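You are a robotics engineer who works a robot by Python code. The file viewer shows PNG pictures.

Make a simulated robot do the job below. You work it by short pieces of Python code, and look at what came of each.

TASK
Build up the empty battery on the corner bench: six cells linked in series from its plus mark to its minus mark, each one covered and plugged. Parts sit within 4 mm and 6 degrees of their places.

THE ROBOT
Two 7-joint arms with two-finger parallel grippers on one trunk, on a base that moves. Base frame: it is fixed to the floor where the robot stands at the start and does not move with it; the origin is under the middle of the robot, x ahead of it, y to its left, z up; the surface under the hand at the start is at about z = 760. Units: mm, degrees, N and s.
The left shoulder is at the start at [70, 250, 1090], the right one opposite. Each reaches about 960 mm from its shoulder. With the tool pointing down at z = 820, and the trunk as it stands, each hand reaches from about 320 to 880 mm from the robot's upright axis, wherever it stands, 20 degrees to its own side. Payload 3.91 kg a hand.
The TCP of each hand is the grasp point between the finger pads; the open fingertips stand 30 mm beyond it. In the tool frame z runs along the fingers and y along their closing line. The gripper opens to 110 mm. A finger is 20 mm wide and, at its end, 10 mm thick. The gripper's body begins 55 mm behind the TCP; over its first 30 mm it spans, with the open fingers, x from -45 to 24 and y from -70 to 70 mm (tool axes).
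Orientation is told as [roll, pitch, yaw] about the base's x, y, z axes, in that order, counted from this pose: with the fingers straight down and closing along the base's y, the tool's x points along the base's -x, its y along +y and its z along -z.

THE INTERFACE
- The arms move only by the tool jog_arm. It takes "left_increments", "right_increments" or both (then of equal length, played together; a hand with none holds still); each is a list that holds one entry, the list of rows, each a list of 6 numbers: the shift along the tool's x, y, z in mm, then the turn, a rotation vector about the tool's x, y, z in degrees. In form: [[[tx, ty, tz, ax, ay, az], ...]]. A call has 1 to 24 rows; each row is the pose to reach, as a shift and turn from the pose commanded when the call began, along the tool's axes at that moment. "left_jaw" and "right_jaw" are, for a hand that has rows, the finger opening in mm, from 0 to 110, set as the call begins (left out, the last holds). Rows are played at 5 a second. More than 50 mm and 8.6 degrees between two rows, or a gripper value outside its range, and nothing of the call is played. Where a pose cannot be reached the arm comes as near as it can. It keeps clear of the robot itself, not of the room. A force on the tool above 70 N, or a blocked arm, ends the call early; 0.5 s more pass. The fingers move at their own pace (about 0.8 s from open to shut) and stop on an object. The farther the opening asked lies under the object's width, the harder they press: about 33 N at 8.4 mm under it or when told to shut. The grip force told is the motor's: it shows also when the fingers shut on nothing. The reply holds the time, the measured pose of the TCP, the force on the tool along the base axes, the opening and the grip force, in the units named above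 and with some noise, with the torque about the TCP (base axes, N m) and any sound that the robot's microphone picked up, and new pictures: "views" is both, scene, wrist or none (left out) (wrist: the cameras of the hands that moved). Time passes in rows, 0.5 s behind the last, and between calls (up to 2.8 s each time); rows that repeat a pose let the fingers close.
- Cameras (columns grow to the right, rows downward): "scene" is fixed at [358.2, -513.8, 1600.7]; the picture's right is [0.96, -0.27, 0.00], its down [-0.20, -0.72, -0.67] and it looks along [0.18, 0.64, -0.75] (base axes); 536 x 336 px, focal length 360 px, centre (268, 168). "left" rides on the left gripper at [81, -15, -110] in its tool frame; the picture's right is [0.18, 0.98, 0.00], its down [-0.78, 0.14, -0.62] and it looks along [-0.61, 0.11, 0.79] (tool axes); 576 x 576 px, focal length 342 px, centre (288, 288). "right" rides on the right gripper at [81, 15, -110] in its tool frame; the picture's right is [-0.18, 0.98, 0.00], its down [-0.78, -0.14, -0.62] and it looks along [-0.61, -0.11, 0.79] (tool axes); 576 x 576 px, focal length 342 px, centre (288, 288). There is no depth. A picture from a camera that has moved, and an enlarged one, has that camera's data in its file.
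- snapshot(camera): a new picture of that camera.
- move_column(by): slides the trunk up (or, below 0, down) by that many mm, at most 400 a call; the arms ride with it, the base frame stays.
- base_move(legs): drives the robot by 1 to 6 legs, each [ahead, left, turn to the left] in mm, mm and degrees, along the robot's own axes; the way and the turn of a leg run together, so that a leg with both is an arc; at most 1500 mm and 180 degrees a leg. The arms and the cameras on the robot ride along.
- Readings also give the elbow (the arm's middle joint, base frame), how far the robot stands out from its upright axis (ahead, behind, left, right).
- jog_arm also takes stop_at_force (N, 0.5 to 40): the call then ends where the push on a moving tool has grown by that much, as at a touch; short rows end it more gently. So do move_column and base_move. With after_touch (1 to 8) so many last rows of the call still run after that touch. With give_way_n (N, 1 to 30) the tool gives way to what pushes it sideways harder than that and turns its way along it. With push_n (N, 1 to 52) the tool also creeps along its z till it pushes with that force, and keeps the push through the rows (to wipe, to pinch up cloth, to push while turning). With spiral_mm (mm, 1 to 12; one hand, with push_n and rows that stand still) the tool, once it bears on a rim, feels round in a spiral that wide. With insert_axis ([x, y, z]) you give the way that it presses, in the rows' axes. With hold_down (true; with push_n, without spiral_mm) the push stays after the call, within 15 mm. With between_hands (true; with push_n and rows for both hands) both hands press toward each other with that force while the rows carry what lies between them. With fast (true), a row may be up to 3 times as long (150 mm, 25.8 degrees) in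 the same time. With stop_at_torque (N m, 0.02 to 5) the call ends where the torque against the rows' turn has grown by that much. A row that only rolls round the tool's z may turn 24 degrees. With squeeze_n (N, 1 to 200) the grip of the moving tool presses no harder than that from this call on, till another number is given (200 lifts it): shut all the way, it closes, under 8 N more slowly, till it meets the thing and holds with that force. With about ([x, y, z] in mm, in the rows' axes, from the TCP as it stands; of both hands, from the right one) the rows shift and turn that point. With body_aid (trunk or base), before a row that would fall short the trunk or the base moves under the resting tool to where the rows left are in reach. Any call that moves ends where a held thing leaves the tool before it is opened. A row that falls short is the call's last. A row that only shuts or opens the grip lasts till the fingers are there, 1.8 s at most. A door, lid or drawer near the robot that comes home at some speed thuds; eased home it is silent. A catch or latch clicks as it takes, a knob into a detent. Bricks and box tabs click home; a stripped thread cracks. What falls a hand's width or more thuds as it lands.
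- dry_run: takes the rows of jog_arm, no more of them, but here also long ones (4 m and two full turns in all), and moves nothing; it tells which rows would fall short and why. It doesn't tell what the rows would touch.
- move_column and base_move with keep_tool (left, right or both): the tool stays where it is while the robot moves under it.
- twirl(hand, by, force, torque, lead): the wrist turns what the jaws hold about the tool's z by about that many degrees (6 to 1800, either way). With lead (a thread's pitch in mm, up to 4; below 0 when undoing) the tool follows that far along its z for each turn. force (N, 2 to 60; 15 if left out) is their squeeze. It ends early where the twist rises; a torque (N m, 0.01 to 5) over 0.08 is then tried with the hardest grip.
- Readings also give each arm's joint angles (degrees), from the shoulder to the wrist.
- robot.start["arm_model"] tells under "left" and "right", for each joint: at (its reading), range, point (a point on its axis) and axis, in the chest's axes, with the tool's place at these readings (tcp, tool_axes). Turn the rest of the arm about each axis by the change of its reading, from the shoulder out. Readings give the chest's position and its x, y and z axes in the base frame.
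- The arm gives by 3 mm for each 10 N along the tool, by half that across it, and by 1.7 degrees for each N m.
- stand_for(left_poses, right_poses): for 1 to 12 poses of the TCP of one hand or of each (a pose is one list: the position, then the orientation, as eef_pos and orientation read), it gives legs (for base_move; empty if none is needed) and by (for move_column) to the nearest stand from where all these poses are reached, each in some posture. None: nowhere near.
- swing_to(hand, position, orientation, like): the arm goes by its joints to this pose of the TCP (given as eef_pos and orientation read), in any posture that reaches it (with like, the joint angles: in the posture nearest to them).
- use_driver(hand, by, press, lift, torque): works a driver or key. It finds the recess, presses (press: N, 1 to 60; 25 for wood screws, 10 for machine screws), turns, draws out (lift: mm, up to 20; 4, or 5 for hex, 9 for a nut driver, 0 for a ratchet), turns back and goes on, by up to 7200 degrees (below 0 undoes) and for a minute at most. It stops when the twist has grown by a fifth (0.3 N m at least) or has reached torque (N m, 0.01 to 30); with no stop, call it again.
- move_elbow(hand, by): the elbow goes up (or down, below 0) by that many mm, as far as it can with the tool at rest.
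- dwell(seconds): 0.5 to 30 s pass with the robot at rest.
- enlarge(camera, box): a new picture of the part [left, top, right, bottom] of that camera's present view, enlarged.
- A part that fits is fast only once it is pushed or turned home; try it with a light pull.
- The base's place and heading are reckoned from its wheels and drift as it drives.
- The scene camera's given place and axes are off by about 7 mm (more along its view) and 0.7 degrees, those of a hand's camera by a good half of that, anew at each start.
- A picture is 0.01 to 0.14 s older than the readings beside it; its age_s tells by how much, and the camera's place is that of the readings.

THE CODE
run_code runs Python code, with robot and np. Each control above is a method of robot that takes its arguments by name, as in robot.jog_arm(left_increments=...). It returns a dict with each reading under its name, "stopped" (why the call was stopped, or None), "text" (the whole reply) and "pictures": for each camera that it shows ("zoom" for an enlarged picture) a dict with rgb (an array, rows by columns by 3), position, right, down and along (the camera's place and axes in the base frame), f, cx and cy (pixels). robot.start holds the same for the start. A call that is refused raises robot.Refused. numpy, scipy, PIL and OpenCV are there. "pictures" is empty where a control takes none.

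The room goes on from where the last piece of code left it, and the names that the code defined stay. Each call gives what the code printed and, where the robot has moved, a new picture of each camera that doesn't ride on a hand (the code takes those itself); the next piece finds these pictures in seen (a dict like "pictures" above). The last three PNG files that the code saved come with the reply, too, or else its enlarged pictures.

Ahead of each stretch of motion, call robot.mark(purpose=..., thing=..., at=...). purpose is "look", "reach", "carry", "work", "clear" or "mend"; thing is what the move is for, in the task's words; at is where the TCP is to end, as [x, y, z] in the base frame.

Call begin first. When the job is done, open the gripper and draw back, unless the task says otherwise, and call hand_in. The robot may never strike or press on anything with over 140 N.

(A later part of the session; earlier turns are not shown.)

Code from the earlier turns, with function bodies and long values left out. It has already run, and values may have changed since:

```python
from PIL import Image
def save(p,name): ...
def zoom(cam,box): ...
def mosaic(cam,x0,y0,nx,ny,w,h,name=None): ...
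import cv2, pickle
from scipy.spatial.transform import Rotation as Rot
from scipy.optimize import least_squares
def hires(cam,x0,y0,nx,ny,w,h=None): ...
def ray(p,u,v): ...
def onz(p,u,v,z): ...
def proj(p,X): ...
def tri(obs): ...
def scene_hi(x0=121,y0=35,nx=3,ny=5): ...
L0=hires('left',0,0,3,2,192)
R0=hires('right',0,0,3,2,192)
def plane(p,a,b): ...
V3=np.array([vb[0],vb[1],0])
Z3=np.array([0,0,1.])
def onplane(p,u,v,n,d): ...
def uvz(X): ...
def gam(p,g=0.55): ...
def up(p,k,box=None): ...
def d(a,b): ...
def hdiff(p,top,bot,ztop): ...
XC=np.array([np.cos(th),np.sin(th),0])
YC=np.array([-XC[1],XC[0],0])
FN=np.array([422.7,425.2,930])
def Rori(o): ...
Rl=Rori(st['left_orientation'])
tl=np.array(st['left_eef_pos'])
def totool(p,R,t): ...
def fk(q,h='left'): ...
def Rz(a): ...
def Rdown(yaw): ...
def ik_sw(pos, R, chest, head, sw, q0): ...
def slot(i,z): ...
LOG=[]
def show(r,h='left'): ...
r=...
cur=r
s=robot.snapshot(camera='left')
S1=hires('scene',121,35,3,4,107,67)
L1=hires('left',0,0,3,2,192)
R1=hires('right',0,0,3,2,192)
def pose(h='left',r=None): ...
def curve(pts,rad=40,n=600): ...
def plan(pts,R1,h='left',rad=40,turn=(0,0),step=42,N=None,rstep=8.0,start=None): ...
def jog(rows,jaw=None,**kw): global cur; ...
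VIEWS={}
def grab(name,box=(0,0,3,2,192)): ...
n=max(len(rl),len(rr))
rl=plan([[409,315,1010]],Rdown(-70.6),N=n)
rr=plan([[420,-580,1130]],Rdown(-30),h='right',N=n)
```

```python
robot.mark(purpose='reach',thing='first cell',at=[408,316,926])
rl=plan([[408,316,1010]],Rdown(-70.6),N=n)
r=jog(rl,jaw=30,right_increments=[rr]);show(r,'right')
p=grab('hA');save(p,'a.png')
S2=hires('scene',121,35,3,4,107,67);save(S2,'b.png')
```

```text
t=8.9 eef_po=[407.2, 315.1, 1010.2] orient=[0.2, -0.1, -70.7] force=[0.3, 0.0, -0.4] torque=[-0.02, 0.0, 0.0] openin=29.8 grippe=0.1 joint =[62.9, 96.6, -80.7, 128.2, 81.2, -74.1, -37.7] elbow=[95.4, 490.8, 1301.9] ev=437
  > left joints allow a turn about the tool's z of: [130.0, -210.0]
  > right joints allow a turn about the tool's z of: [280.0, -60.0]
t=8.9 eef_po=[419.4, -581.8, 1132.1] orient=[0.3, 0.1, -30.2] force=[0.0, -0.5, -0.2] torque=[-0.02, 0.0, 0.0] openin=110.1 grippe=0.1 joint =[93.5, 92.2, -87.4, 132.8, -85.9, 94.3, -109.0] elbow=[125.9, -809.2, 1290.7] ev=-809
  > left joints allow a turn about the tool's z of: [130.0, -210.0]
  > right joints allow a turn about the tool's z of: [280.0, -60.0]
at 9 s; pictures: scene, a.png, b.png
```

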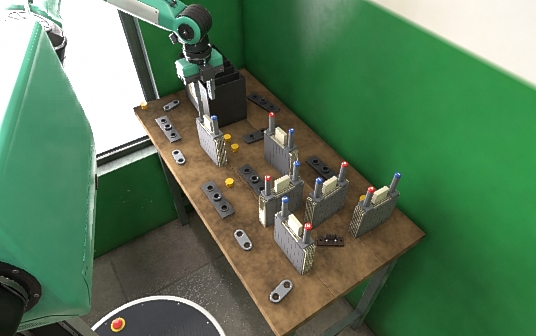

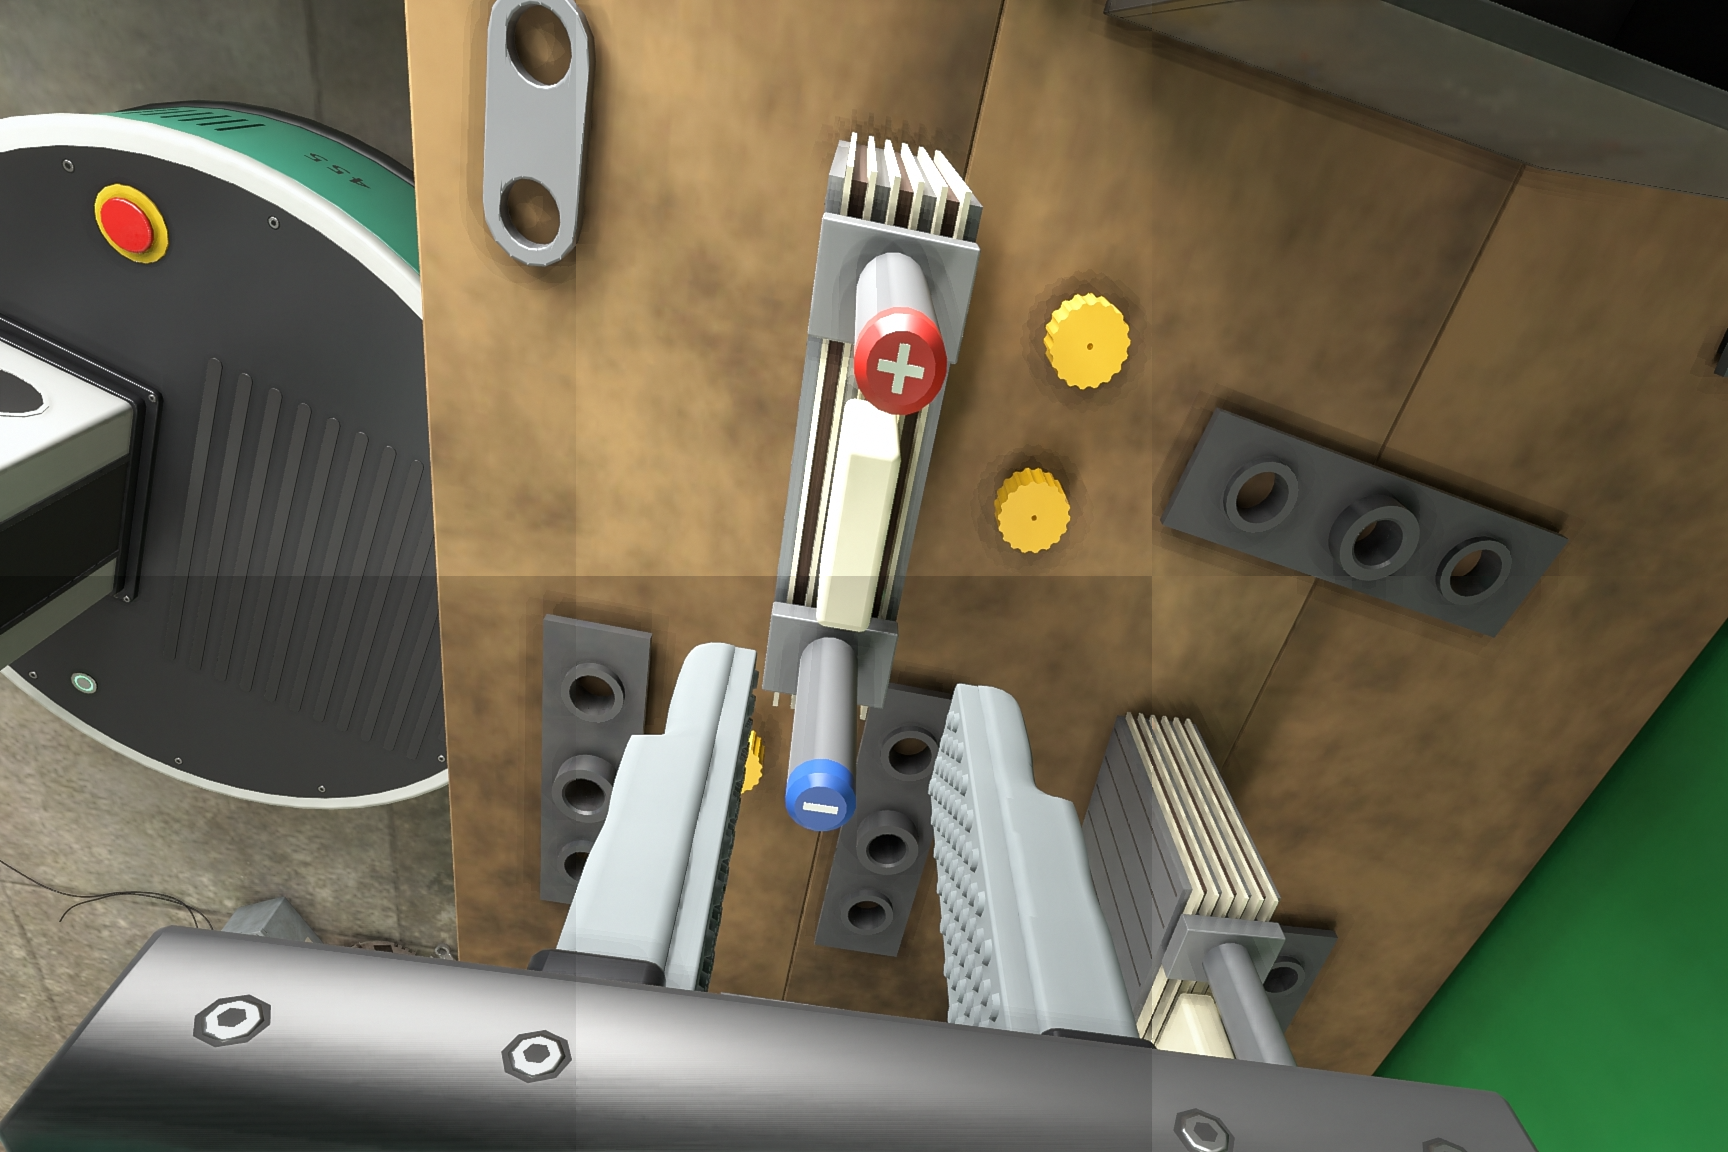

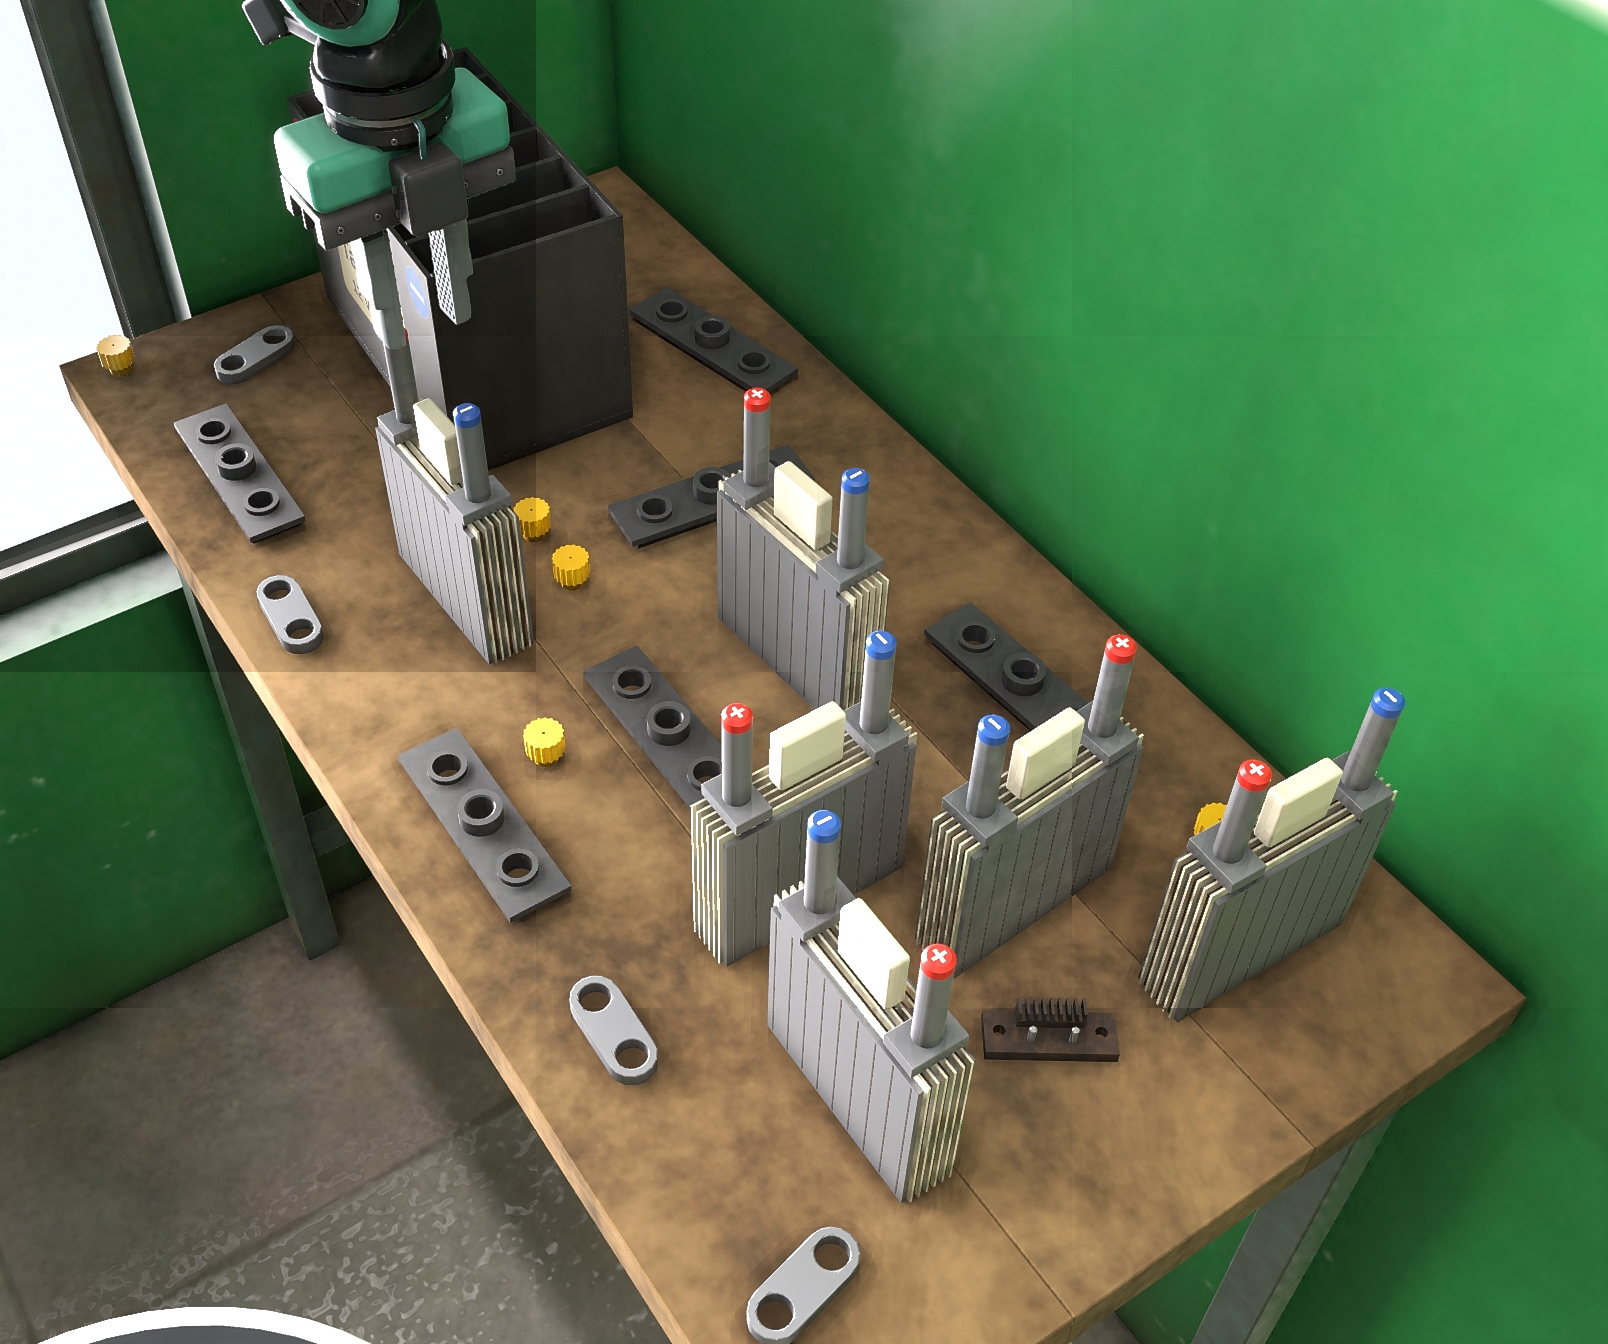

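```python
import scipy.ndimage as ndi
def hires(cam,x0,y0,nx,ny,w,h=None):
    h=h or w
    im,ps=mosaic(cam,x0,y0,nx,ny,w,h)
    p=dict(ps[0]);H,W=ps[0]['rgb'].shape[:2];im=im.copy()
    for k,q in enumerate(ps):
        j,i=divmod(k,nx);dx=p['cx']-i*W-q['cx'];dy=p['cy']-j*H-q['cy']
        if abs(dx)+abs(dy)>0.25:
            im[j*H:(j+1)*H,i*W:(i+1)*W]=cv2.warpAffine(q['rgb'],np.float32([[1,0,dx],[0,1,dy]]),(W,H),borderMode=cv2.BORDER_REPLICATE)
    p['rgb']=im;return p
S2=hires('scene',121,35,3,4,107,67)
def ortho(p,C,size,res=10,ax=None):
    sx,sy=(size,size) if np.isscalar(size) else size
    ax=np.eye(3) if ax is None else ax
    a=(np.arange(int(sx*res))+.5)/res-sx/2;b=(np.arange(int(sy*res))+.5)/res-sy/2
    A,B=np.meshgrid(a,-b)
    X=np.asarray(C,float)+A[...,None]*ax[:,0]+B[...,None]*ax[:,1]
    uv=(proj(p,X)-.5).astype(np.float32)
    return cv2.remap(p['rgb'],uv[...,0],uv[...,1],cv2.INTER_CUBIC),X
def inview(p,X,m=15):
    if (np.asarray(X)-p['position'])@p['along']<20: return False
    u,v=proj(p,X);H,W=p['rgb'].shape[:2];return m<u<W-m and m<v<H-m
def det_post(p,C,col,size=22):
    im,X=ortho(p,C,size);f=im.astype(float)
    c=(f[...,0]-np.maximum(f[...,1],f[...,2])>35) if col=='+' else (f[...,2]-f[...,0]>35)
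    lab,n=ndi.label(c)
    if n==0:return None
    c=lab==1+np.argmax(ndi.sum(c,lab,range(1,n+1)))
    hole=ndi.binary_fill_holes(c)&~c;lab,n=ndi.label(hole)
    if n==0:return None
    s=ndi.sum(hole,lab,range(1,n+1));m=lab==1+np.argmax(s)
    if not 600<s.max()<3500:return None
    return X[m].mean(0)
def det_plug(p,C,size=36):
    im,X=ortho(p,C,size);f=im.astype(float)
    c=(f[...,0]-f[...,2]>70)&(f[...,0]>150)&(f[...,1]>110)
    g=f[...,1];dog=ndi.gaussian_filter(g,22)-ndi.gaussian_filter(g,6)
    c=ndi.binary_fill_holes(ndi.binary_opening(c,iterations=3));dt=ndi.distance_transform_edt(c)
    dog[dt<70]=0
    if dog.max()<4:return None
    j,i=np.unravel_index(dog.argmax(),dog.shape);w=np.zeros_like(dog);w[j-12:j+13,i-12:i+13]=np.clip(dog[j-12:j+13,i-12:i+13]-dog.max()*.4,0,None)
    return (X*w[...,None]).sum((0,1))/w.sum()
def det_ring(p,C,r,search=5,sign=1,res=10,ax=None,ret=False):
    # hole of radius r: darker inside (sign=1)
    size=2*(r+search+3);im,X=ortho(p,C,size,res,ax);g=np.sqrt(im.astype(float).mean(2)+5)
    gx=ndi.gaussian_filter(g,1.5,order=(0,1));gy=ndi.gaussian_filter(g,1.5,order=(1,0))
    k=int((r+1.5)*res);yy,xx=np.mgrid[-k:k+1,-k:k+1];rr=np.hypot(xx,yy)+1e-6;w=np.exp(-((rr-r*res)/(0.3*res))**2)
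    mag=np.hypot(gx,gy);sc=1/(mag+np.percentile(mag,85))
    if sign: s=sign*(cv2.filter2D(gx*sc,-1,w*xx/rr)+cv2.filter2D(gy*sc,-1,w*yy/rr))
    else:
        a,b=(gx*gx-gy*gy)*sc*sc,2*gx*gy*sc*sc
        s=cv2.filter2D(a,-1,w*(xx*xx-yy*yy)/rr**2)+cv2.filter2D(b,-1,w*2*xx*yy/rr**2)
    n=s.shape[0];Y,Xx=np.mgrid[:n,:n];s[np.hypot(Y-n/2,Xx-n/2)>search*res]=-1e9
    j,i=np.unravel_index(s.argmax(),s.shape);c=np.array([i,j],float);R_=r*res
    th=np.linspace(0,2*np.pi,120,endpoint=False);dv=np.stack([np.cos(th),np.sin(th)],1)
    for it in range(2):
        rs=R_+np.linspace(-.8,.8,33)*res;Q=c+dv[:,None,:]*rs[None,:,None]
        gr=ndi.map_coordinates(gx,[Q[...,1],Q[...,0]],order=1)*dv[:,:1]+ndi.map_coordinates(gy,[Q[...,1],Q[...,0]],order=1)*dv[:,1:]
        gr=gr*sign if sign else np.abs(gr)
        kk=gr.argmax(1);E=Q[np.arange(120),kk];ww=gr.max(1);ok=(kk>0)&(kk<32)&(ww>0.15*np.percentile(ww,80))
        if ok.sum()<30:return None
        sol=least_squares(lambda z:np.linalg.norm(E[ok]-z[:2],axis=1)-z[2],[c[0],c[1],R_],loss='cauchy',f_scale=.1*res);c=sol.x[:2];R_=sol.x[2]
    good=(np.abs(sol.fun)<.25*res).sum()/120
    P=np.array([ndi.map_coordinates(X[...,k],[[c[1]],[c[0]]],order=1)[0] for k in range(3)])
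    if ret:return P,R_/res,good
    return P if good>.55 else None
FE={'A+':(394,354,947),'A-':(422.5,274,947),'B+':(584,245,947),'B-':(617,166,947),'C+':(510,21,947),'C-':(592,47,947),'D-':(530,-52,947),'D+':(555,-134,947),'E-':(626,-19,947),'E+':(705,12,947),'F+':(733,-78,947),'F-':(813,-53,947),
'plug1':(462,358.5,784),'plug2':(477,308,784),'plug3':(432,169.5,784),'plugL':(387.6,440.4,784),'plugF':(207,609,784),'plugR':(788,7,784),
'cov1a':(543,350,774),'cov1b':(626,367.7,774),'cov2a':(493,205,774),'cov2b':(520.5,123,774),'cov3a':(266.3,510.3,774),'cov3b':(290.7,429.3,774),'cov4a':(374,169,774),'cov4b':(399.3,88.3,774),'cov5a':(608,558.8,774),'cov5b':(650,483,774),'cov6a':(743,103,774),'cov6b':(710,182,774),
'link1a':(284.5,589.7,768),'link1b':(320,612,768),'link2a':(292.3,348.4,768),'link2b':(303.2,308.8,768),'link3a':(422.8,-2.4,768),'link3b':(438,-40,768),'link4a':(467,-192,768),'link4b':(502,-174,768)}
FE={k:np.array(v,float) for k,v in FE.items()}
def detect(p,k,C):
    if not inview(p,C,25):return None
    try:
        if k[-1] in '+-':return det_post(p,C,k[-1],30)
        if k.startswith('plug'):return det_plug(p,C,44)
        if k.startswith('cov'):return det_ring(p,C,8.6,7,0)
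        if k.startswith('link'):return det_ring(p,C,9,7,0)
    except Exception as e: return None
VIEWS['L0']=L0
ALL={'L0':L0,'L1':L1,'hA':VIEWS['hA'],'R0':R0,'R1':R1,'S':S2}
OBS={}
for k,C in FE.items():
    s=''
    for vn,p in ALL.items():
        X=detect(p,k,C)
        if X is not None: OBS[(vn,k)]=proj(p,X);s+=' %s(%.1f,%.1f)'%(vn,*(X-C)[:2])
    print(k,s)
```

```text
A+  L0(1.2,1.4) L1(-0.6,-0.6) hA(-3.8,0.8)
A-  L0(0.9,1.7) L1(-0.3,-0.9) hA(-3.4,0.4) S(0.3,1.3)
B+  L0(-2.8,1.8) L1(-2.4,-0.9) S(-1.1,-0.5)
B-  L1(-2.7,-0.4) R0(1.6,0.3) R1(1.5,1.7) S(-1.9,-0.8)
C+  L1(-0.7,0.3) R0(1.2,0.1) S(-1.4,0.4)
C-  L1(-2.0,1.4) R0(1.4,0.8) R1(1.2,2.8) S(-2.1,0.7)
D-  R0(2.1,-0.0) S(-0.8,1.0)
D+  R0(3.0,-1.0) R1(2.9,2.2) S(-0.4,1.3)
E-  L1(-1.6,2.0) R0(2.1,0.0) R1(1.7,2.6) S(-2.1,0.7)
E+  L1(-2.0,3.4) R0(3.7,1.2) R1(2.7,3.8) S(-1.9,1.2)
F+  L1(-2.0,4.1) R0(4.3,-0.4) R1(3.0,3.1) S(-2.3,1.2)
F-  L1(-0.7,3.3) R1(6.1,1.8) S(-0.2,-0.6)
plug1  L0(0.8,1.4) L1(-0.9,-0.7) hA(-3.2,1.5) S(0.6,1.1)
plug2  L0(1.1,1.6) L1(-0.3,-0.6) hA(-2.5,1.4) S(1.1,0.9)
plug3  L1(-0.1,-0.9) S(-0.0,0.6)
plugL  L0(-0.0,0.3) L1(-2.2,-1.7)
plugF 
plugR  R1(5.4,-0.8)
cov1a  L0(0.7,0.4) L1(-1.0,-1.2) hA(-2.5,0.9) S(0.8,0.9)
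cov1b  L0(0.8,-0.2) L1(-0.5,-1.6) hA(-1.5,0.8)
cov2a  L0(0.7,0.4) L1(-0.4,-1.9) hA(-2.2,-0.4) S(0.1,0.1)
cov2b  L1(-1.2,-1.0) hA(-2.9,0.3) R0(2.8,-0.7) S(-1.2,0.6)
cov3a  S(-0.2,0.6)
cov3b  S(0.3,-0.4)
cov4a  hA(-2.9,-1.4) S(-0.7,0.5)
cov4b  S(0.1,-0.5)
cov5a  L1(-3.6,-4.2) S(0.1,-1.9)
cov5b  L1(-2.7,-2.1) S(0.6,-0.6)
cov6a  L1(-3.0,1.7) R0(4.0,0.3) R1(3.1,1.9)
cov6b  L1(-2.2,1.6) hA(-2.7,3.2) R0(4.5,1.2) R1(3.9,2.5) S(-1.0,1.3)
link1a 
link1b  S(-1.8,-0.5)
link2a  hA(-3.5,-4.2) S(0.0,-1.2)
link2b  hA(-4.1,-3.1) S(-0.9,-0.2)
link3a  S(0.1,-0.8)
link3b  S(-4.0,-1.5)
link4a  R0(4.1,-4.0) S(0.2,-0.3)
link4b  R0(3.7,-1.7) S(-0.4,1.7)
at 9 s; pictures: 152_zoom.png, 153_zoom.png, 154_zoom.png
```

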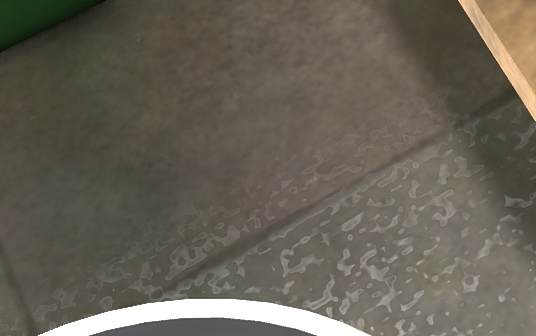

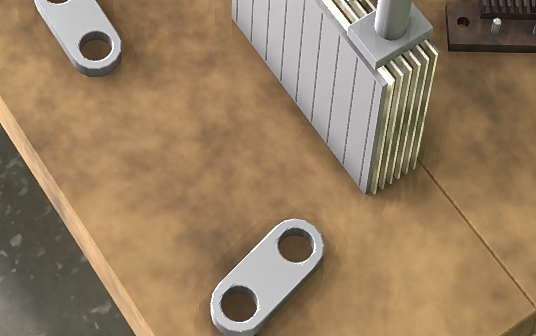

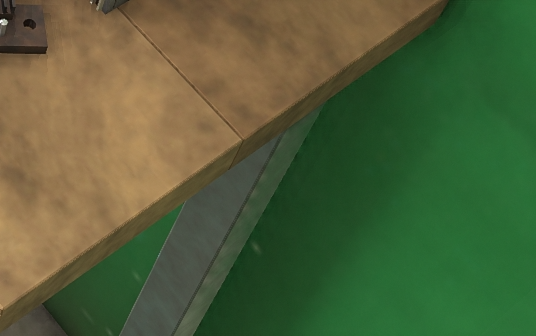

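```python
Lf=zoom('left',[225,195,345,315]);Lf=zoom('left',[236,190,332,286])
Lf2=up(Lf,2);save(Lf2,'a.png')
scr=[]
for (u,v) in [(77,339),(179,351),(401,377),(484,387)]:
    z=zoom('left',[u-48,v-48,u+48,v+48]);g=z['rgb'].astype(float).mean(2)[228:348,228:348]
    scr.append((z,g))
Image.fromarray(np.hstack([cv2.resize(z['rgb'][188:388,188:388],None,fx=2,fy=2,interpolation=cv2.INTER_CUBIC) for z,g in scr])).save('b.png')
def crops(items,half=30,k=6,g=.6):
    out=[]
    for p,u,v in items:
        M=np.float32([[k,0,-(u-half)*k+(k-1)/2],[0,k,-(v-half)*k+(k-1)/2]])
        im=cv2.warpAffine(p['rgb'],M,(2*half*k,2*half*k),flags=cv2.INTER_CUBIC)
        im=(255*(im/255.)**g).astype(np.uint8).copy();c=half*k
        cv2.line(im,(c-12,c),(c-4,c),(255,0,0),1);cv2.line(im,(c+4,c),(c+12,c),(255,0,0),1);cv2.line(im,(c,c-12),(c,c-4),(255,0,0),1);cv2.line(im,(c,c+4),(c,c+12),(255,0,0),1)
        out.append(im)
    while len(out)%4: out.append(out[0]*0)
    return np.vstack([np.hstack(out[i:i+4]) for i in range(0,len(out),4)])
H=VIEWS['hA']
Image.fromarray(crops([(L0,489,607),(L0,1203,724),(H,755,651),(H,957,684),(L0,493,718),(L0,1159,822),(L0,165,927),(L0,1505,1090)],g=1)).save('c.png')
```

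```text
at 9 s; pictures: a.png, b.png, c.png
```

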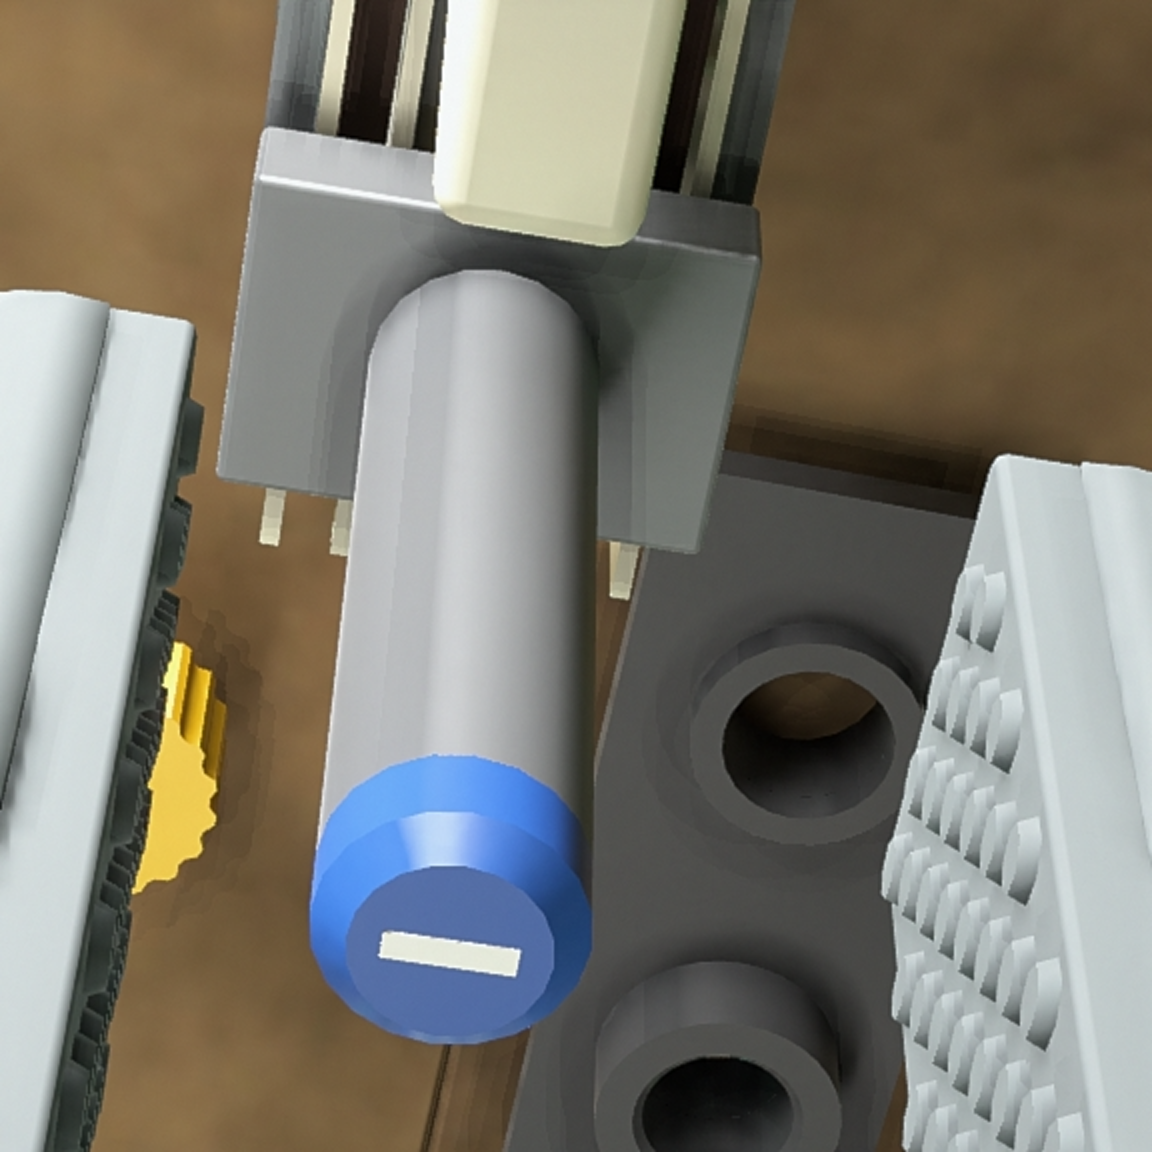

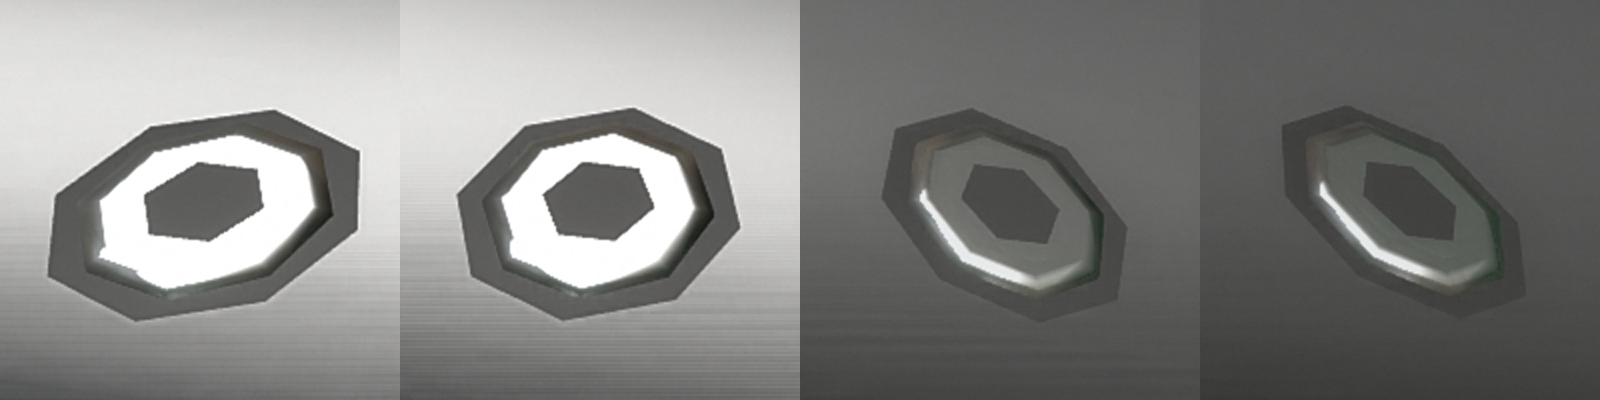

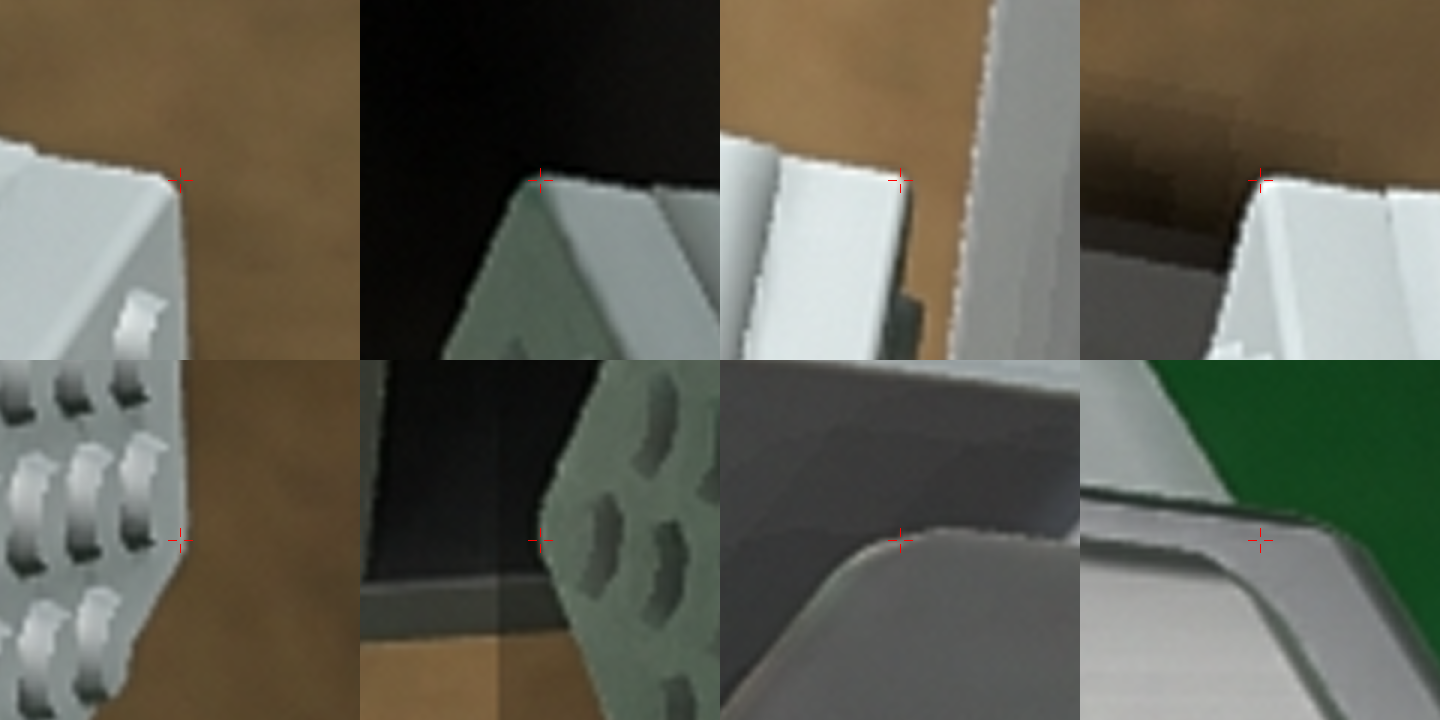

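```python
def camcorr(p,c,w=None):
    """c: correction in the camera's own axes (3 mm, 3 deg); w: base-frame correction of the tool pose"""
    A=np.stack([p['right'],p['down'],p['along']],1);u_,_,vt=np.linalg.svd(A);A=u_@vt
    pos=p['position']+A@c[:3];A=A@Rot.from_rotvec(np.radians(c[3:6])).as_matrix()
    if w is not None:
        Rw=Rot.from_rotvec(np.radians(w[3:])).as_matrix();o=p.get('t',p['position'])
        pos=o+Rw@(pos-o)+w[:3];A=Rw@A
    q=dict(p);q['position']=pos;q['right'],q['down'],q['along']=A.T;return q
Ts=[totool(VIEWS[k],VIEWS[k]['R'],VIEWS[k]['t']) for k in ('L0','L1','hA')]
for T_ in Ts: print(np.round(T_['position'],2).tolist(),np.round(T_['along'],4).tolist(),np.round(T_['right'],4).tolist())
LT=dict(Ts[0]);
for k in ('position','right','down','along'): LT[k]=np.mean([T_[k] for T_ in Ts],0)
def zclass(k): return 0 if k[-1] in '+-' else 1 if k.startswith('plug') else 2 if k.startswith('cov') else 3 if k.startswith('link') else None
ZC=np.array([947.,784,774,768])
SIG={'L0':(4,4,.5,.1,.1,.3),'R0':(6,6,4,.5,.5,.5),'R1':(6,6,4,.5,.5,.5),'S':(8,8,8,.8,.8,.8)}
def BA(verbose=True):
    global CL,WV,ZC,FP
    vs=sorted({v for v,k in OBS});ks=sorted({k for v,k in OBS})
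    def unpack(x):
        return x[:6],x[6:12],x[12:16],{v:x[16+6*i:22+6*i] for i,v in enumerate(vs)},{k:x[16+6*len(vs)+3*i:19+6*len(vs)+3*i] for i,k in enumerate(ks)}
    by={v:[k for vv,k in OBS if vv==v] for v in vs};UV={v:np.array([OBS[(v,k)] for k in by[v]]) for v in vs}
    def res(x,det=False):
        c,fp,zc,w,X=unpack(x);out=[c[:3]/3,c[3:]/.4];D={}
        T_=camcorr(LT,c);xw,dl,sx,sz,a,b=fp
        P=[(xw,-55.15-dl,30),(xw,55.15+dl,30),(-xw,-55.15-dl,30),(-xw,55.15+dl,30),(xw,-14.9-dl,30),(xw,14.9+dl,30),(sx,-b,sz),(sx,-a,sz),(sx,a,sz),(sx,b,sz)]
        Q=[(489,606.2),(1201.5,723),(490.3,721),(1158,819.5),(757.2,650.5),(956.8,683),(232,1017.3),(536.5,1053.3),(1205.5,1132),(1454.5,1161.8)]
        e=(proj(T_,P)-np.array(Q));D['tool']=e;out+=[e.ravel()/1.0,[(xw-9.6)/.5,(dl-.6)/.5,(sx-24.8)/.7]]
        for v in vs:
            p=ALL[v];q=camcorr(p,c if v[0] not in 'RS' else np.zeros(6),w[v])
            Xs=np.array([X[k] for k in by[v]]);dep=(Xs-q['position'])@q['along']
            e=(proj(q,Xs)-UV[v])*(dep/q['f'])[:,None];D[v]=e
            sg=np.array([.5 if k.startswith('link') else .15 for k in by[v]])*(2 if v[0]=='S' else 1)
            e=(e/sg[:,None]).ravel();out+=[np.sign(e)*np.sqrt(2*4*(np.sqrt(1+e*e/4)-1)),w[v]/np.array(SIG.get(v,(.25,.25,.25,.06,.06,.06)))]
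        out.append([(X[k][2]-zc[zclass(k)])/.15 for k in ks if zclass(k) is not None]);out.append([(zc[2]-zc[3]-6)/1])
        return D if det else np.concatenate(out)
    x0=np.r_[CL,FP,ZC,np.concatenate([WV.get(v,np.zeros(6)) for v in vs]),np.concatenate([FE[k] for k in ks])]
    s=least_squares(res,x0,x_scale='jac');c,fp,zc,w,X=unpack(s.x)
    CL,FP,ZC=c,fp,zc;WV.update(w);FE.update(X)
    if verbose:
        sd=np.sqrt(np.diag(np.linalg.pinv(s.jac.T@s.jac)))
        print('cost',round(s.cost,1),'CL',np.round(c,2).tolist(),'sd',np.round(sd[:6],2).tolist(),'fp',np.round(fp,2).tolist(),'zc',zc,sd[12:16]);print('cam in tool',camcorr(LT,c)['position'])
        D=res(s.x,True);print('tool px',np.round(D['tool'],1).tolist())
        for v in vs: print(v,np.round(w[v],2).tolist(),'rms',round(float(np.sqrt((D[v]**2).mean())),2),[(k,round(float(np.linalg.norm(e)),1)) for k,e in zip(by[v],D[v]) if np.linalg.norm(e)>.5])
CL=np.zeros(6);FP=np.array([9.6,.6,24.8,-62,24,44]);WV={}
BA()
def V(n): return camcorr(ALL[n],CL if n[0] not in 'RS' else np.zeros(6),WV.get(n,np.zeros(6)))
for k in ('A+','A-'): print(k,FE[k])
```

```text
[80.68, -15.09, -109.49] [-0.6075, 0.111, 0.7866] [0.1772, 0.9842, -0.0021]
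[80.33, -15.71, -107.79] [-0.6054, 0.1083, 0.7885] [0.1778, 0.9841, 0.0015]
[79.55, -15.23, -111.69] [-0.606, 0.1098, 0.7878] [0.1817, 0.9834, 0.0026]
cost 22.9 CL [4.11, 0.53, -3.26, -0.17, -0.21, 0.09] sd [0.18, 0.17, 0.44, 0.05, 0.06, 0.05] fp [9.76, 0.56, 24.57, -64.49, 24.64, 44.9] zc [950.3 787.9 779.2 773.1] [0.6 0.9 0.8 1. ]
cam in tool [  82.5  -11.6 -112.6]
tool px [[-2.5, 0.3], [0.1, -0.4], [2.2, -1.1], [0.7, 1.0], [0.2, -0.0], [-1.2, -0.3], [0.1, 0.3], [-0.1, 0.1], [-0.1, 0.1], [0.2, -0.4]]
L0 [-1.06, -0.64, 1.07, -0.1, -0.02, 0.24] rms 0.03 []
L1 [-0.06, 0.28, 0.12, 0.1, -0.02, 0.03] rms 0.03 []
R0 [-1.76, 1.95, 0.13, 0.33, 0.35, 0.23] rms 0.01 []
R1 [-1.22, -0.14, -2.46, 0.43, 0.3, 0.2] rms 0.01 []
S [0.61, 5.52, -0.36, 0.01, -0.15, 0.26] rms 0.05 []
hA [0.07, -0.29, -0.37, 0.0, 0.05, -0.07] rms 0.04 []
A+ [392.8 357.4 950.3]
A- [421.3 277.1 950.3]
at 9 s; pictures: none, as the robot has not moved
```

```python
SAMP=[]
def samp(r=None):
    p=robot.snapshot(camera='left')['pictures']['left'];t,R=pose(r=r);T_=totool(p,R,t);SAMP.append(T_);return p,T_
for i in range(3):
    cur=robot.dwell(seconds=0.5);p,T_=samp()
    print(cur['time'],cur['left_eef_pos'],cur['left_orientation'],'|',p['position'],p['along'].tolist(),p['right'].tolist(),'|',np.round(T_['position'],2).tolist())
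print(VIEWS['hA']['position'],VIEWS['hA']['along'].tolist())
```

```text
9.4 [407.2, 315.2, 1010.2] [0.1, -0.1, -70.7] | [ 366.1  385.3 1121.7] [0.307, -0.536, -0.7864] [0.868, 0.4966, 0.0003] | [79.55, -15.43, -111.67]
9.9 [407.2, 315.1, 1010.2] [0.1, -0.1, -70.7] | [ 366.1  385.3 1121.7] [0.3068, -0.5361, -0.7864] [0.8681, 0.4965, 0.0002] | [79.64, -15.39, -111.67]
10.4 [407.2, 315.1, 1010.2] [0.1, -0.1, -70.7] | [ 366.1  385.3 1121.7] [0.3068, -0.5362, -0.7864] [0.8681, 0.4964, 0.0002] | [79.64, -15.39, -111.67]
[ 366.1  385.2 1121.7] [0.307, -0.536, -0.7864]
at 10 s; pictures: scene
```

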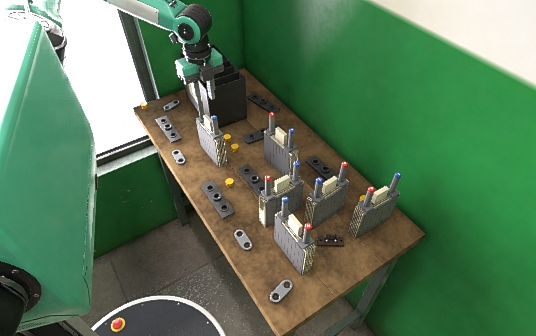

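```python
al=np.array([-0.6063,0.1100,0.7876]);al/=np.linalg.norm(al);rg=np.array([al[1],-al[0],0]);rg/=np.linalg.norm(rg)
LT['position']=np.array([81,-15,-110.]);LT['along']=al;LT['right']=rg;LT['down']=np.cross(al,rg)
def axes(p): return np.stack([p['right'],p['down'],p['along']],1)
def toolof(q,c=None):
    T_=camcorr(LT,CL if c is None else c);R=axes(q)@axes(T_).T
    return q['position']-R@T_['position'],R
def rpy(R): return Rot.from_matrix(R@np.diag([-1.,1,-1])).as_euler('xyz',degrees=True)
EXTRA=[]
def BA(verbose=True,only=None):
    global CL,WV,ZC,FP
    vs=sorted({v for v,k in OBS});ks=sorted({k for v,k in OBS})
    def unpack(x):
        return x[:6],x[6:12],x[12:16],{v:x[16+6*i:22+6*i] for i,v in enumerate(vs)},{k:x[16+6*len(vs)+3*i:19+6*len(vs)+3*i] for i,k in enumerate(ks)}
    by={v:[k for vv,k in OBS if vv==v] for v in vs};UV={v:np.array([OBS[(v,k)] for k in by[v]]) for v in vs}
    SG={v:np.array([.5 if k.startswith('link') else .3 if k.startswith('k') else .15 for k in by[v]])*(2 if v[0]=='S' else 1) for v in vs}
    def res(x,det=False):
        c,fp,zc,w,X=unpack(x);out=[c[:3]/3,c[3:]/.4];D={}
        T_=camcorr(LT,c);xw,dl,sx,sz,a,b=fp
        P=[(xw,-55.15-dl,30),(xw,55.15+dl,30),(-xw,-55.15-dl,30),(-xw,55.15+dl,30),(xw,-14.9-dl,30),(xw,14.9+dl,30),(sx,-b,sz),(sx,-a,sz),(sx,a,sz),(sx,b,sz)]
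        Q=[(489,606.2),(1201.5,723),(490.3,721),(1158,819.5),(757.2,650.5),(956.8,683),(232,1017.3),(536.5,1053.3),(1205.5,1132),(1454.5,1161.8)]
        e=(proj(T_,P)-np.array(Q));D['tool']=e;out+=[e.ravel()/1.5,[(xw-9.6)/.5,(dl-.6)/.5,(sx-24.8)/.7]]
        for v in vs:
            p=ALL[v];q=camcorr(p,c if v[0] not in 'RS' else np.zeros(6),w[v])
            Xs=np.array([X[k] for k in by[v]]);dep=(Xs-q['position'])@q['along']
            e=(proj(q,Xs)-UV[v])*(dep/q['f'])[:,None];D[v]=e
            e=(e/SG[v][:,None]).ravel();out+=[np.sign(e)*np.sqrt(2*4*(np.sqrt(1+e*e/4)-1)),w[v]/np.array(SIG.get(v,(1,1,1,.1,.1,.1)))]
            if v not in SIG:
                t,R=toolof(q,c);e=np.r_[t-p['t'],np.degrees(Rot.from_matrix(R@p['R'].T).as_rotvec())];D[v+'e']=e
                out.append(e/np.array([1,1,1,.12,.12,.12]))
        out.append([(X[k][2]-zc[zclass(k)])/.15 for k in ks if zclass(k) is not None]);out.append([(zc[2]-zc[3]-6)/1])
        for f in EXTRA: out.append(f(X))
        return D if det else np.concatenate(out)
    x0=np.r_[CL,FP,ZC,np.concatenate([WV.get(v,np.zeros(6)) for v in vs]),np.concatenate([FE[k] for k in ks])]
    s=least_squares(res,x0,x_scale='jac',max_nfev=25);c,fp,zc,w,X=unpack(s.x)
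    CL,FP,ZC=c,fp,zc;WV.update(w);FE.update(X)
    if verbose:
        sd=np.sqrt(np.diag(np.linalg.pinv(s.jac.T@s.jac)))
        print('cost',round(s.cost,1),'CL',np.round(c,2).tolist(),'sd',np.round(sd[:6],2).tolist(),'fp',np.round(fp,2).tolist(),'zc',zc,sd[12:16]);print('cam in tool',camcorr(LT,c)['position'])
        D=res(s.x,True)
        for v in vs: print(v,np.round(w[v],2).tolist(),np.round(D.get(v+'e',[]),2).tolist(),'rms',round(float(np.sqrt((D[v]**2).mean())),2),[(k,round(float(np.linalg.norm(e)),1)) for k,e in zip(by[v],D[v]) if np.linalg.norm(e)>.5])
def zclass(k): return 0 if (k[-1] in '+-' and len(k)==2) else 1 if k.startswith('plug') else 2 if k.startswith('cov') else 3 if k.startswith('link') else None
BA()
t,R=toolof(V('hA'));print(t,rpy(R))
for c in 'ABCDEF': print(c,(FE[c+'+']+FE[c+'-'])/2,d(FE[c+'+'],FE[c+'-']),np.degrees(np.arctan2(*(FE[c+'+']-FE[c+'-'])[1::-1])))
print('A in tool',R.T@(FE['A+']-t),R.T@(FE['A-']-t))
# case orthos
CA=np.stack([XC,YC,Z3],1);C0=FN+XC*68+YC*120.5
ims=[gam({'rgb':ortho(V(n),np.r_[C0[:2],ZC[0]-17.5],(160,265),4,CA)[0]},.5)['rgb'] for n in ('L0','L1')]
ims.append(gam({'rgb':ortho(camcorr(S1,np.zeros(6),WV['S']),np.r_[C0[:2],ZC[0]-17.5],(160,265),4,CA)[0]},.5)['rgb'])
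Image.fromarray(np.hstack(ims)).save('a.png')
```

```text
cost 14.8 CL [3.62, 0.97, -3.0, -0.16, -0.21, 0.03] sd [0.21, 0.22, 0.67, 0.06, 0.08, 0.07] fp [9.79, 0.67, 24.64, -64.75, 24.71, 45.03] zc [948.3 784.6 775.7 769.8] [1.1 1.5 1.5 1.6]
cam in tool [  82.7  -11.6 -113. ]
L0 [-1.81, 0.48, 0.53, -0.06, -0.02, 0.22] [] rms 0.03 []
L1 [-0.52, 0.57, 0.93, 0.11, -0.04, 0.01] [0.03, -0.38, -1.39, 0.01, 0.02, -0.04] rms 0.02 []
R0 [-0.94, 0.28, -0.01, 0.29, 0.35, 0.24] [] rms 0.01 []
R1 [-0.07, -2.8, -0.98, 0.39, 0.29, 0.21] [] rms 0.01 []
S [0.49, -0.19, 2.55, -0.01, -0.16, 0.27] [] rms 0.06 []
hA [0.2, 0.64, -1.65, 0.03, -0.02, -0.09] [0.41, -0.78, 0.01, -0.03, 0.13, 0.09] rms 0.02 []
[ 407.6  314.3 1010.2] [  0.1  -0.1 -70.6]
A [407.2 317.2 948.3] 85.7 109.55063049353532
B [598.5 207.5 948.3] 85.8 112.48897427447618
C [549.4  36.5 948.3] 85.8 -161.7264997089043
D [542.6 -90.3 948.3] 85.8 -72.4674443739739
E [664.3   0.  948.3] 85.8 22.080185252048356
F [773.4 -62.1 948.3] 85.8 -163.84268132544162
A in tool [45.7  0.4 61.8] [-40.    0.6  62. ]
at 10 s; pictures: a.png
```

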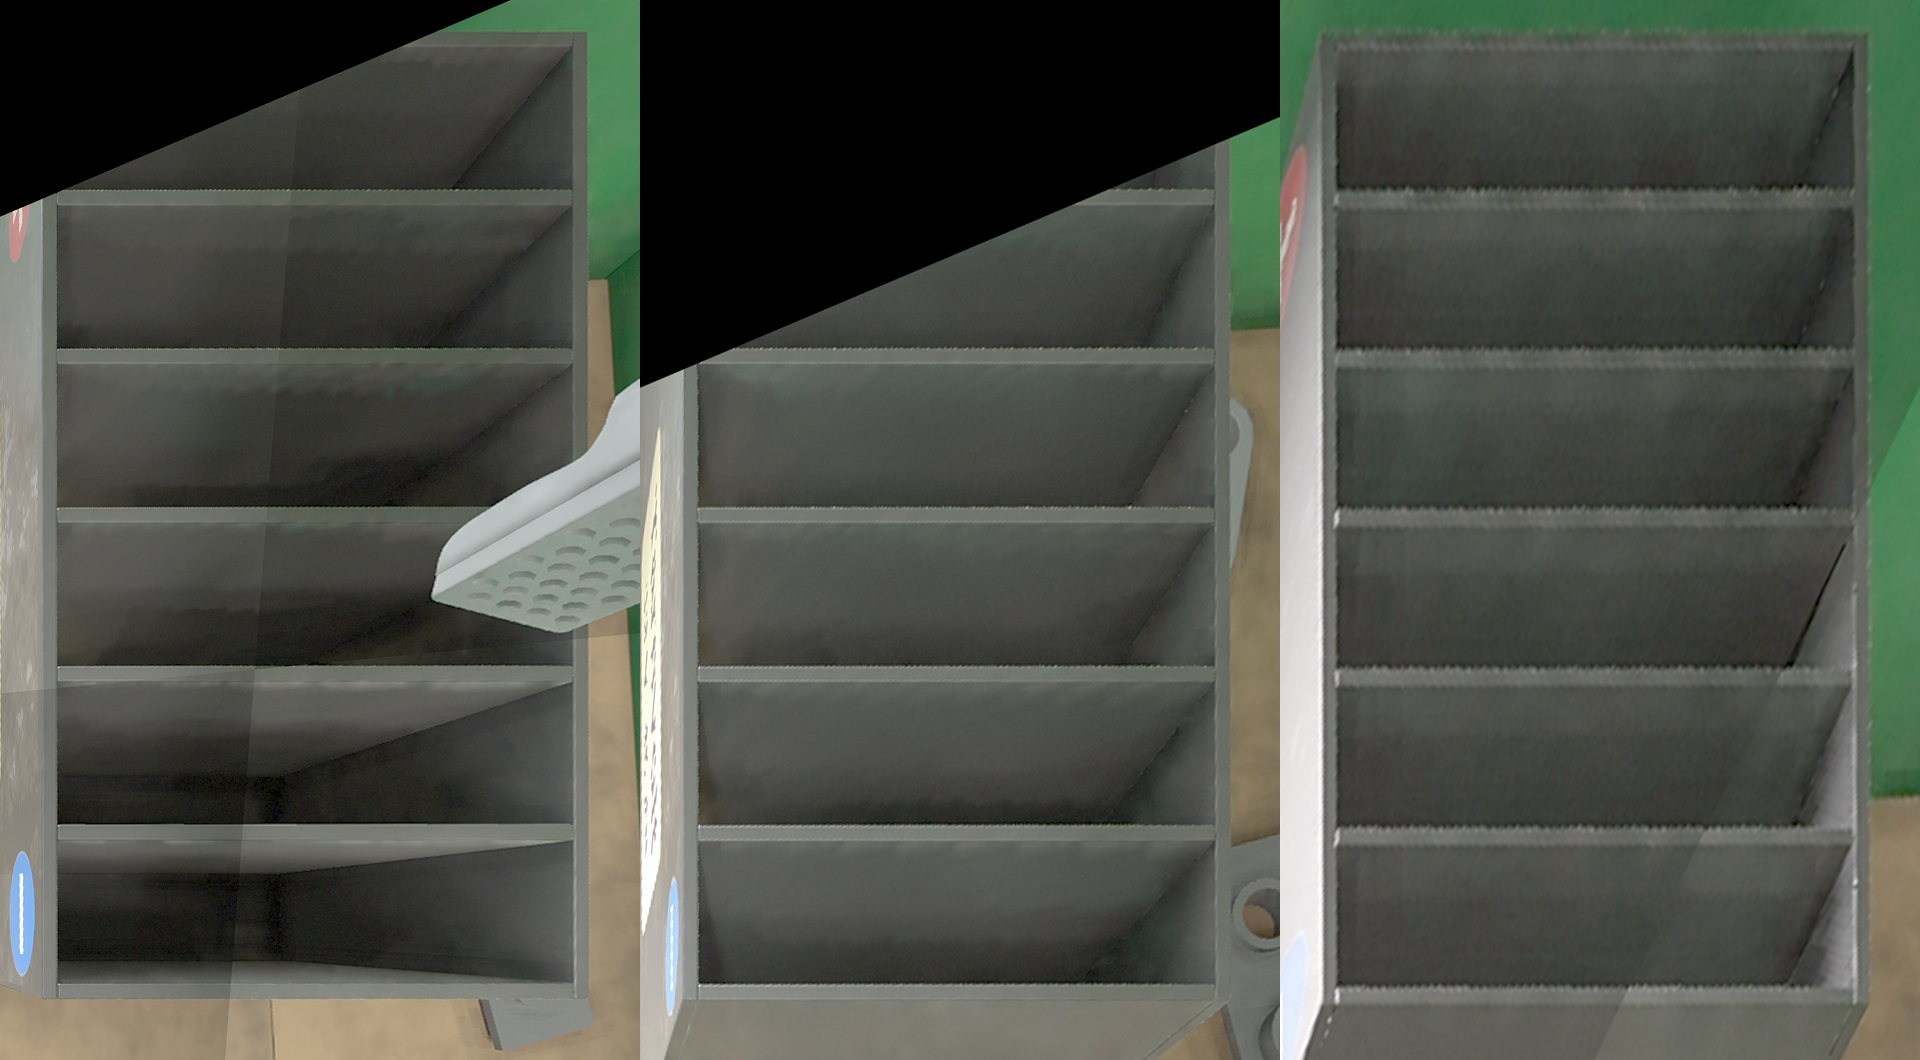

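```python
CC=C0-1.1*XC+3.9*YC;CC[2]=ZC[0]-17.5;PITCH=39.7
def slot(i,z=None):
    X=CC+YC*PITCH*(i-2.5)
    if z is not None:X[2]=z
    return X
def yawof(a,b): return np.degrees(np.arctan2(*(np.asarray(b)-np.asarray(a))[1::-1]))
STILL=[0,0,0,0,0,0]
cA=(FE['A+']+FE['A-'])/2
rows=plan([cA-[0,0,18.5]],Rdown(yawof(FE['A+'],FE['A-'])),start=(t,R),step=25);print(rows)
r=jog(rows)
r=jog([STILL]*2,jaw=0)
p=grab('gA');ALL['gA']=p;save(p,'a.png')
```

```text
[[0.183, 0.03, 5.041, 0.003, 0.004, -0.007], [0.732, 0.12, 20.132, 0.016, 0.018, -0.035], [1.462, 0.239, 40.234, 0.036, 0.041, -0.079], [2.193, 0.359, 60.336, 0.056, 0.064, -0.123], [2.74, 0.448, 75.397, 0.069, 0.078, -0.15], [2.922, 0.478, 80.408, 0.072, 0.082, -0.157]]
t=11.9 eef_po=[406.9, 317.6, 930.6] orient=[0.1, -0.1, -70.6] force=[0.0, 0.3, 0.8] torque=[-0.01, 0.03, 0.0] openin=29.8 grippe=0.1 joint =[55.7, 92.1, -86.2, 123.4, 73.1, -64.1, -35.5] elbow=[123.9, 492.9, 1288.4] ev=430
  > left joints allow a turn about the tool's z of: [130.0, -200.0]
t=12.7 eef_po=[406.6, 317.8, 930.6] orient=[0.1, -0.1, -70.6] force=[-0.9, -1.1, -0.1] torque=[-0.02, -0.01, -0.01] openin=11.8 grippe=32.8 joint =[55.7, 92.1, -86.2, 123.3, 73.2, -64.1, -35.5] elbow=[123.9, 492.9, 1288.4] ev=430
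  > left joints allow a turn about the tool's z of: [130.0, -200.0]
at 13 s; pictures: scene, a.png
```

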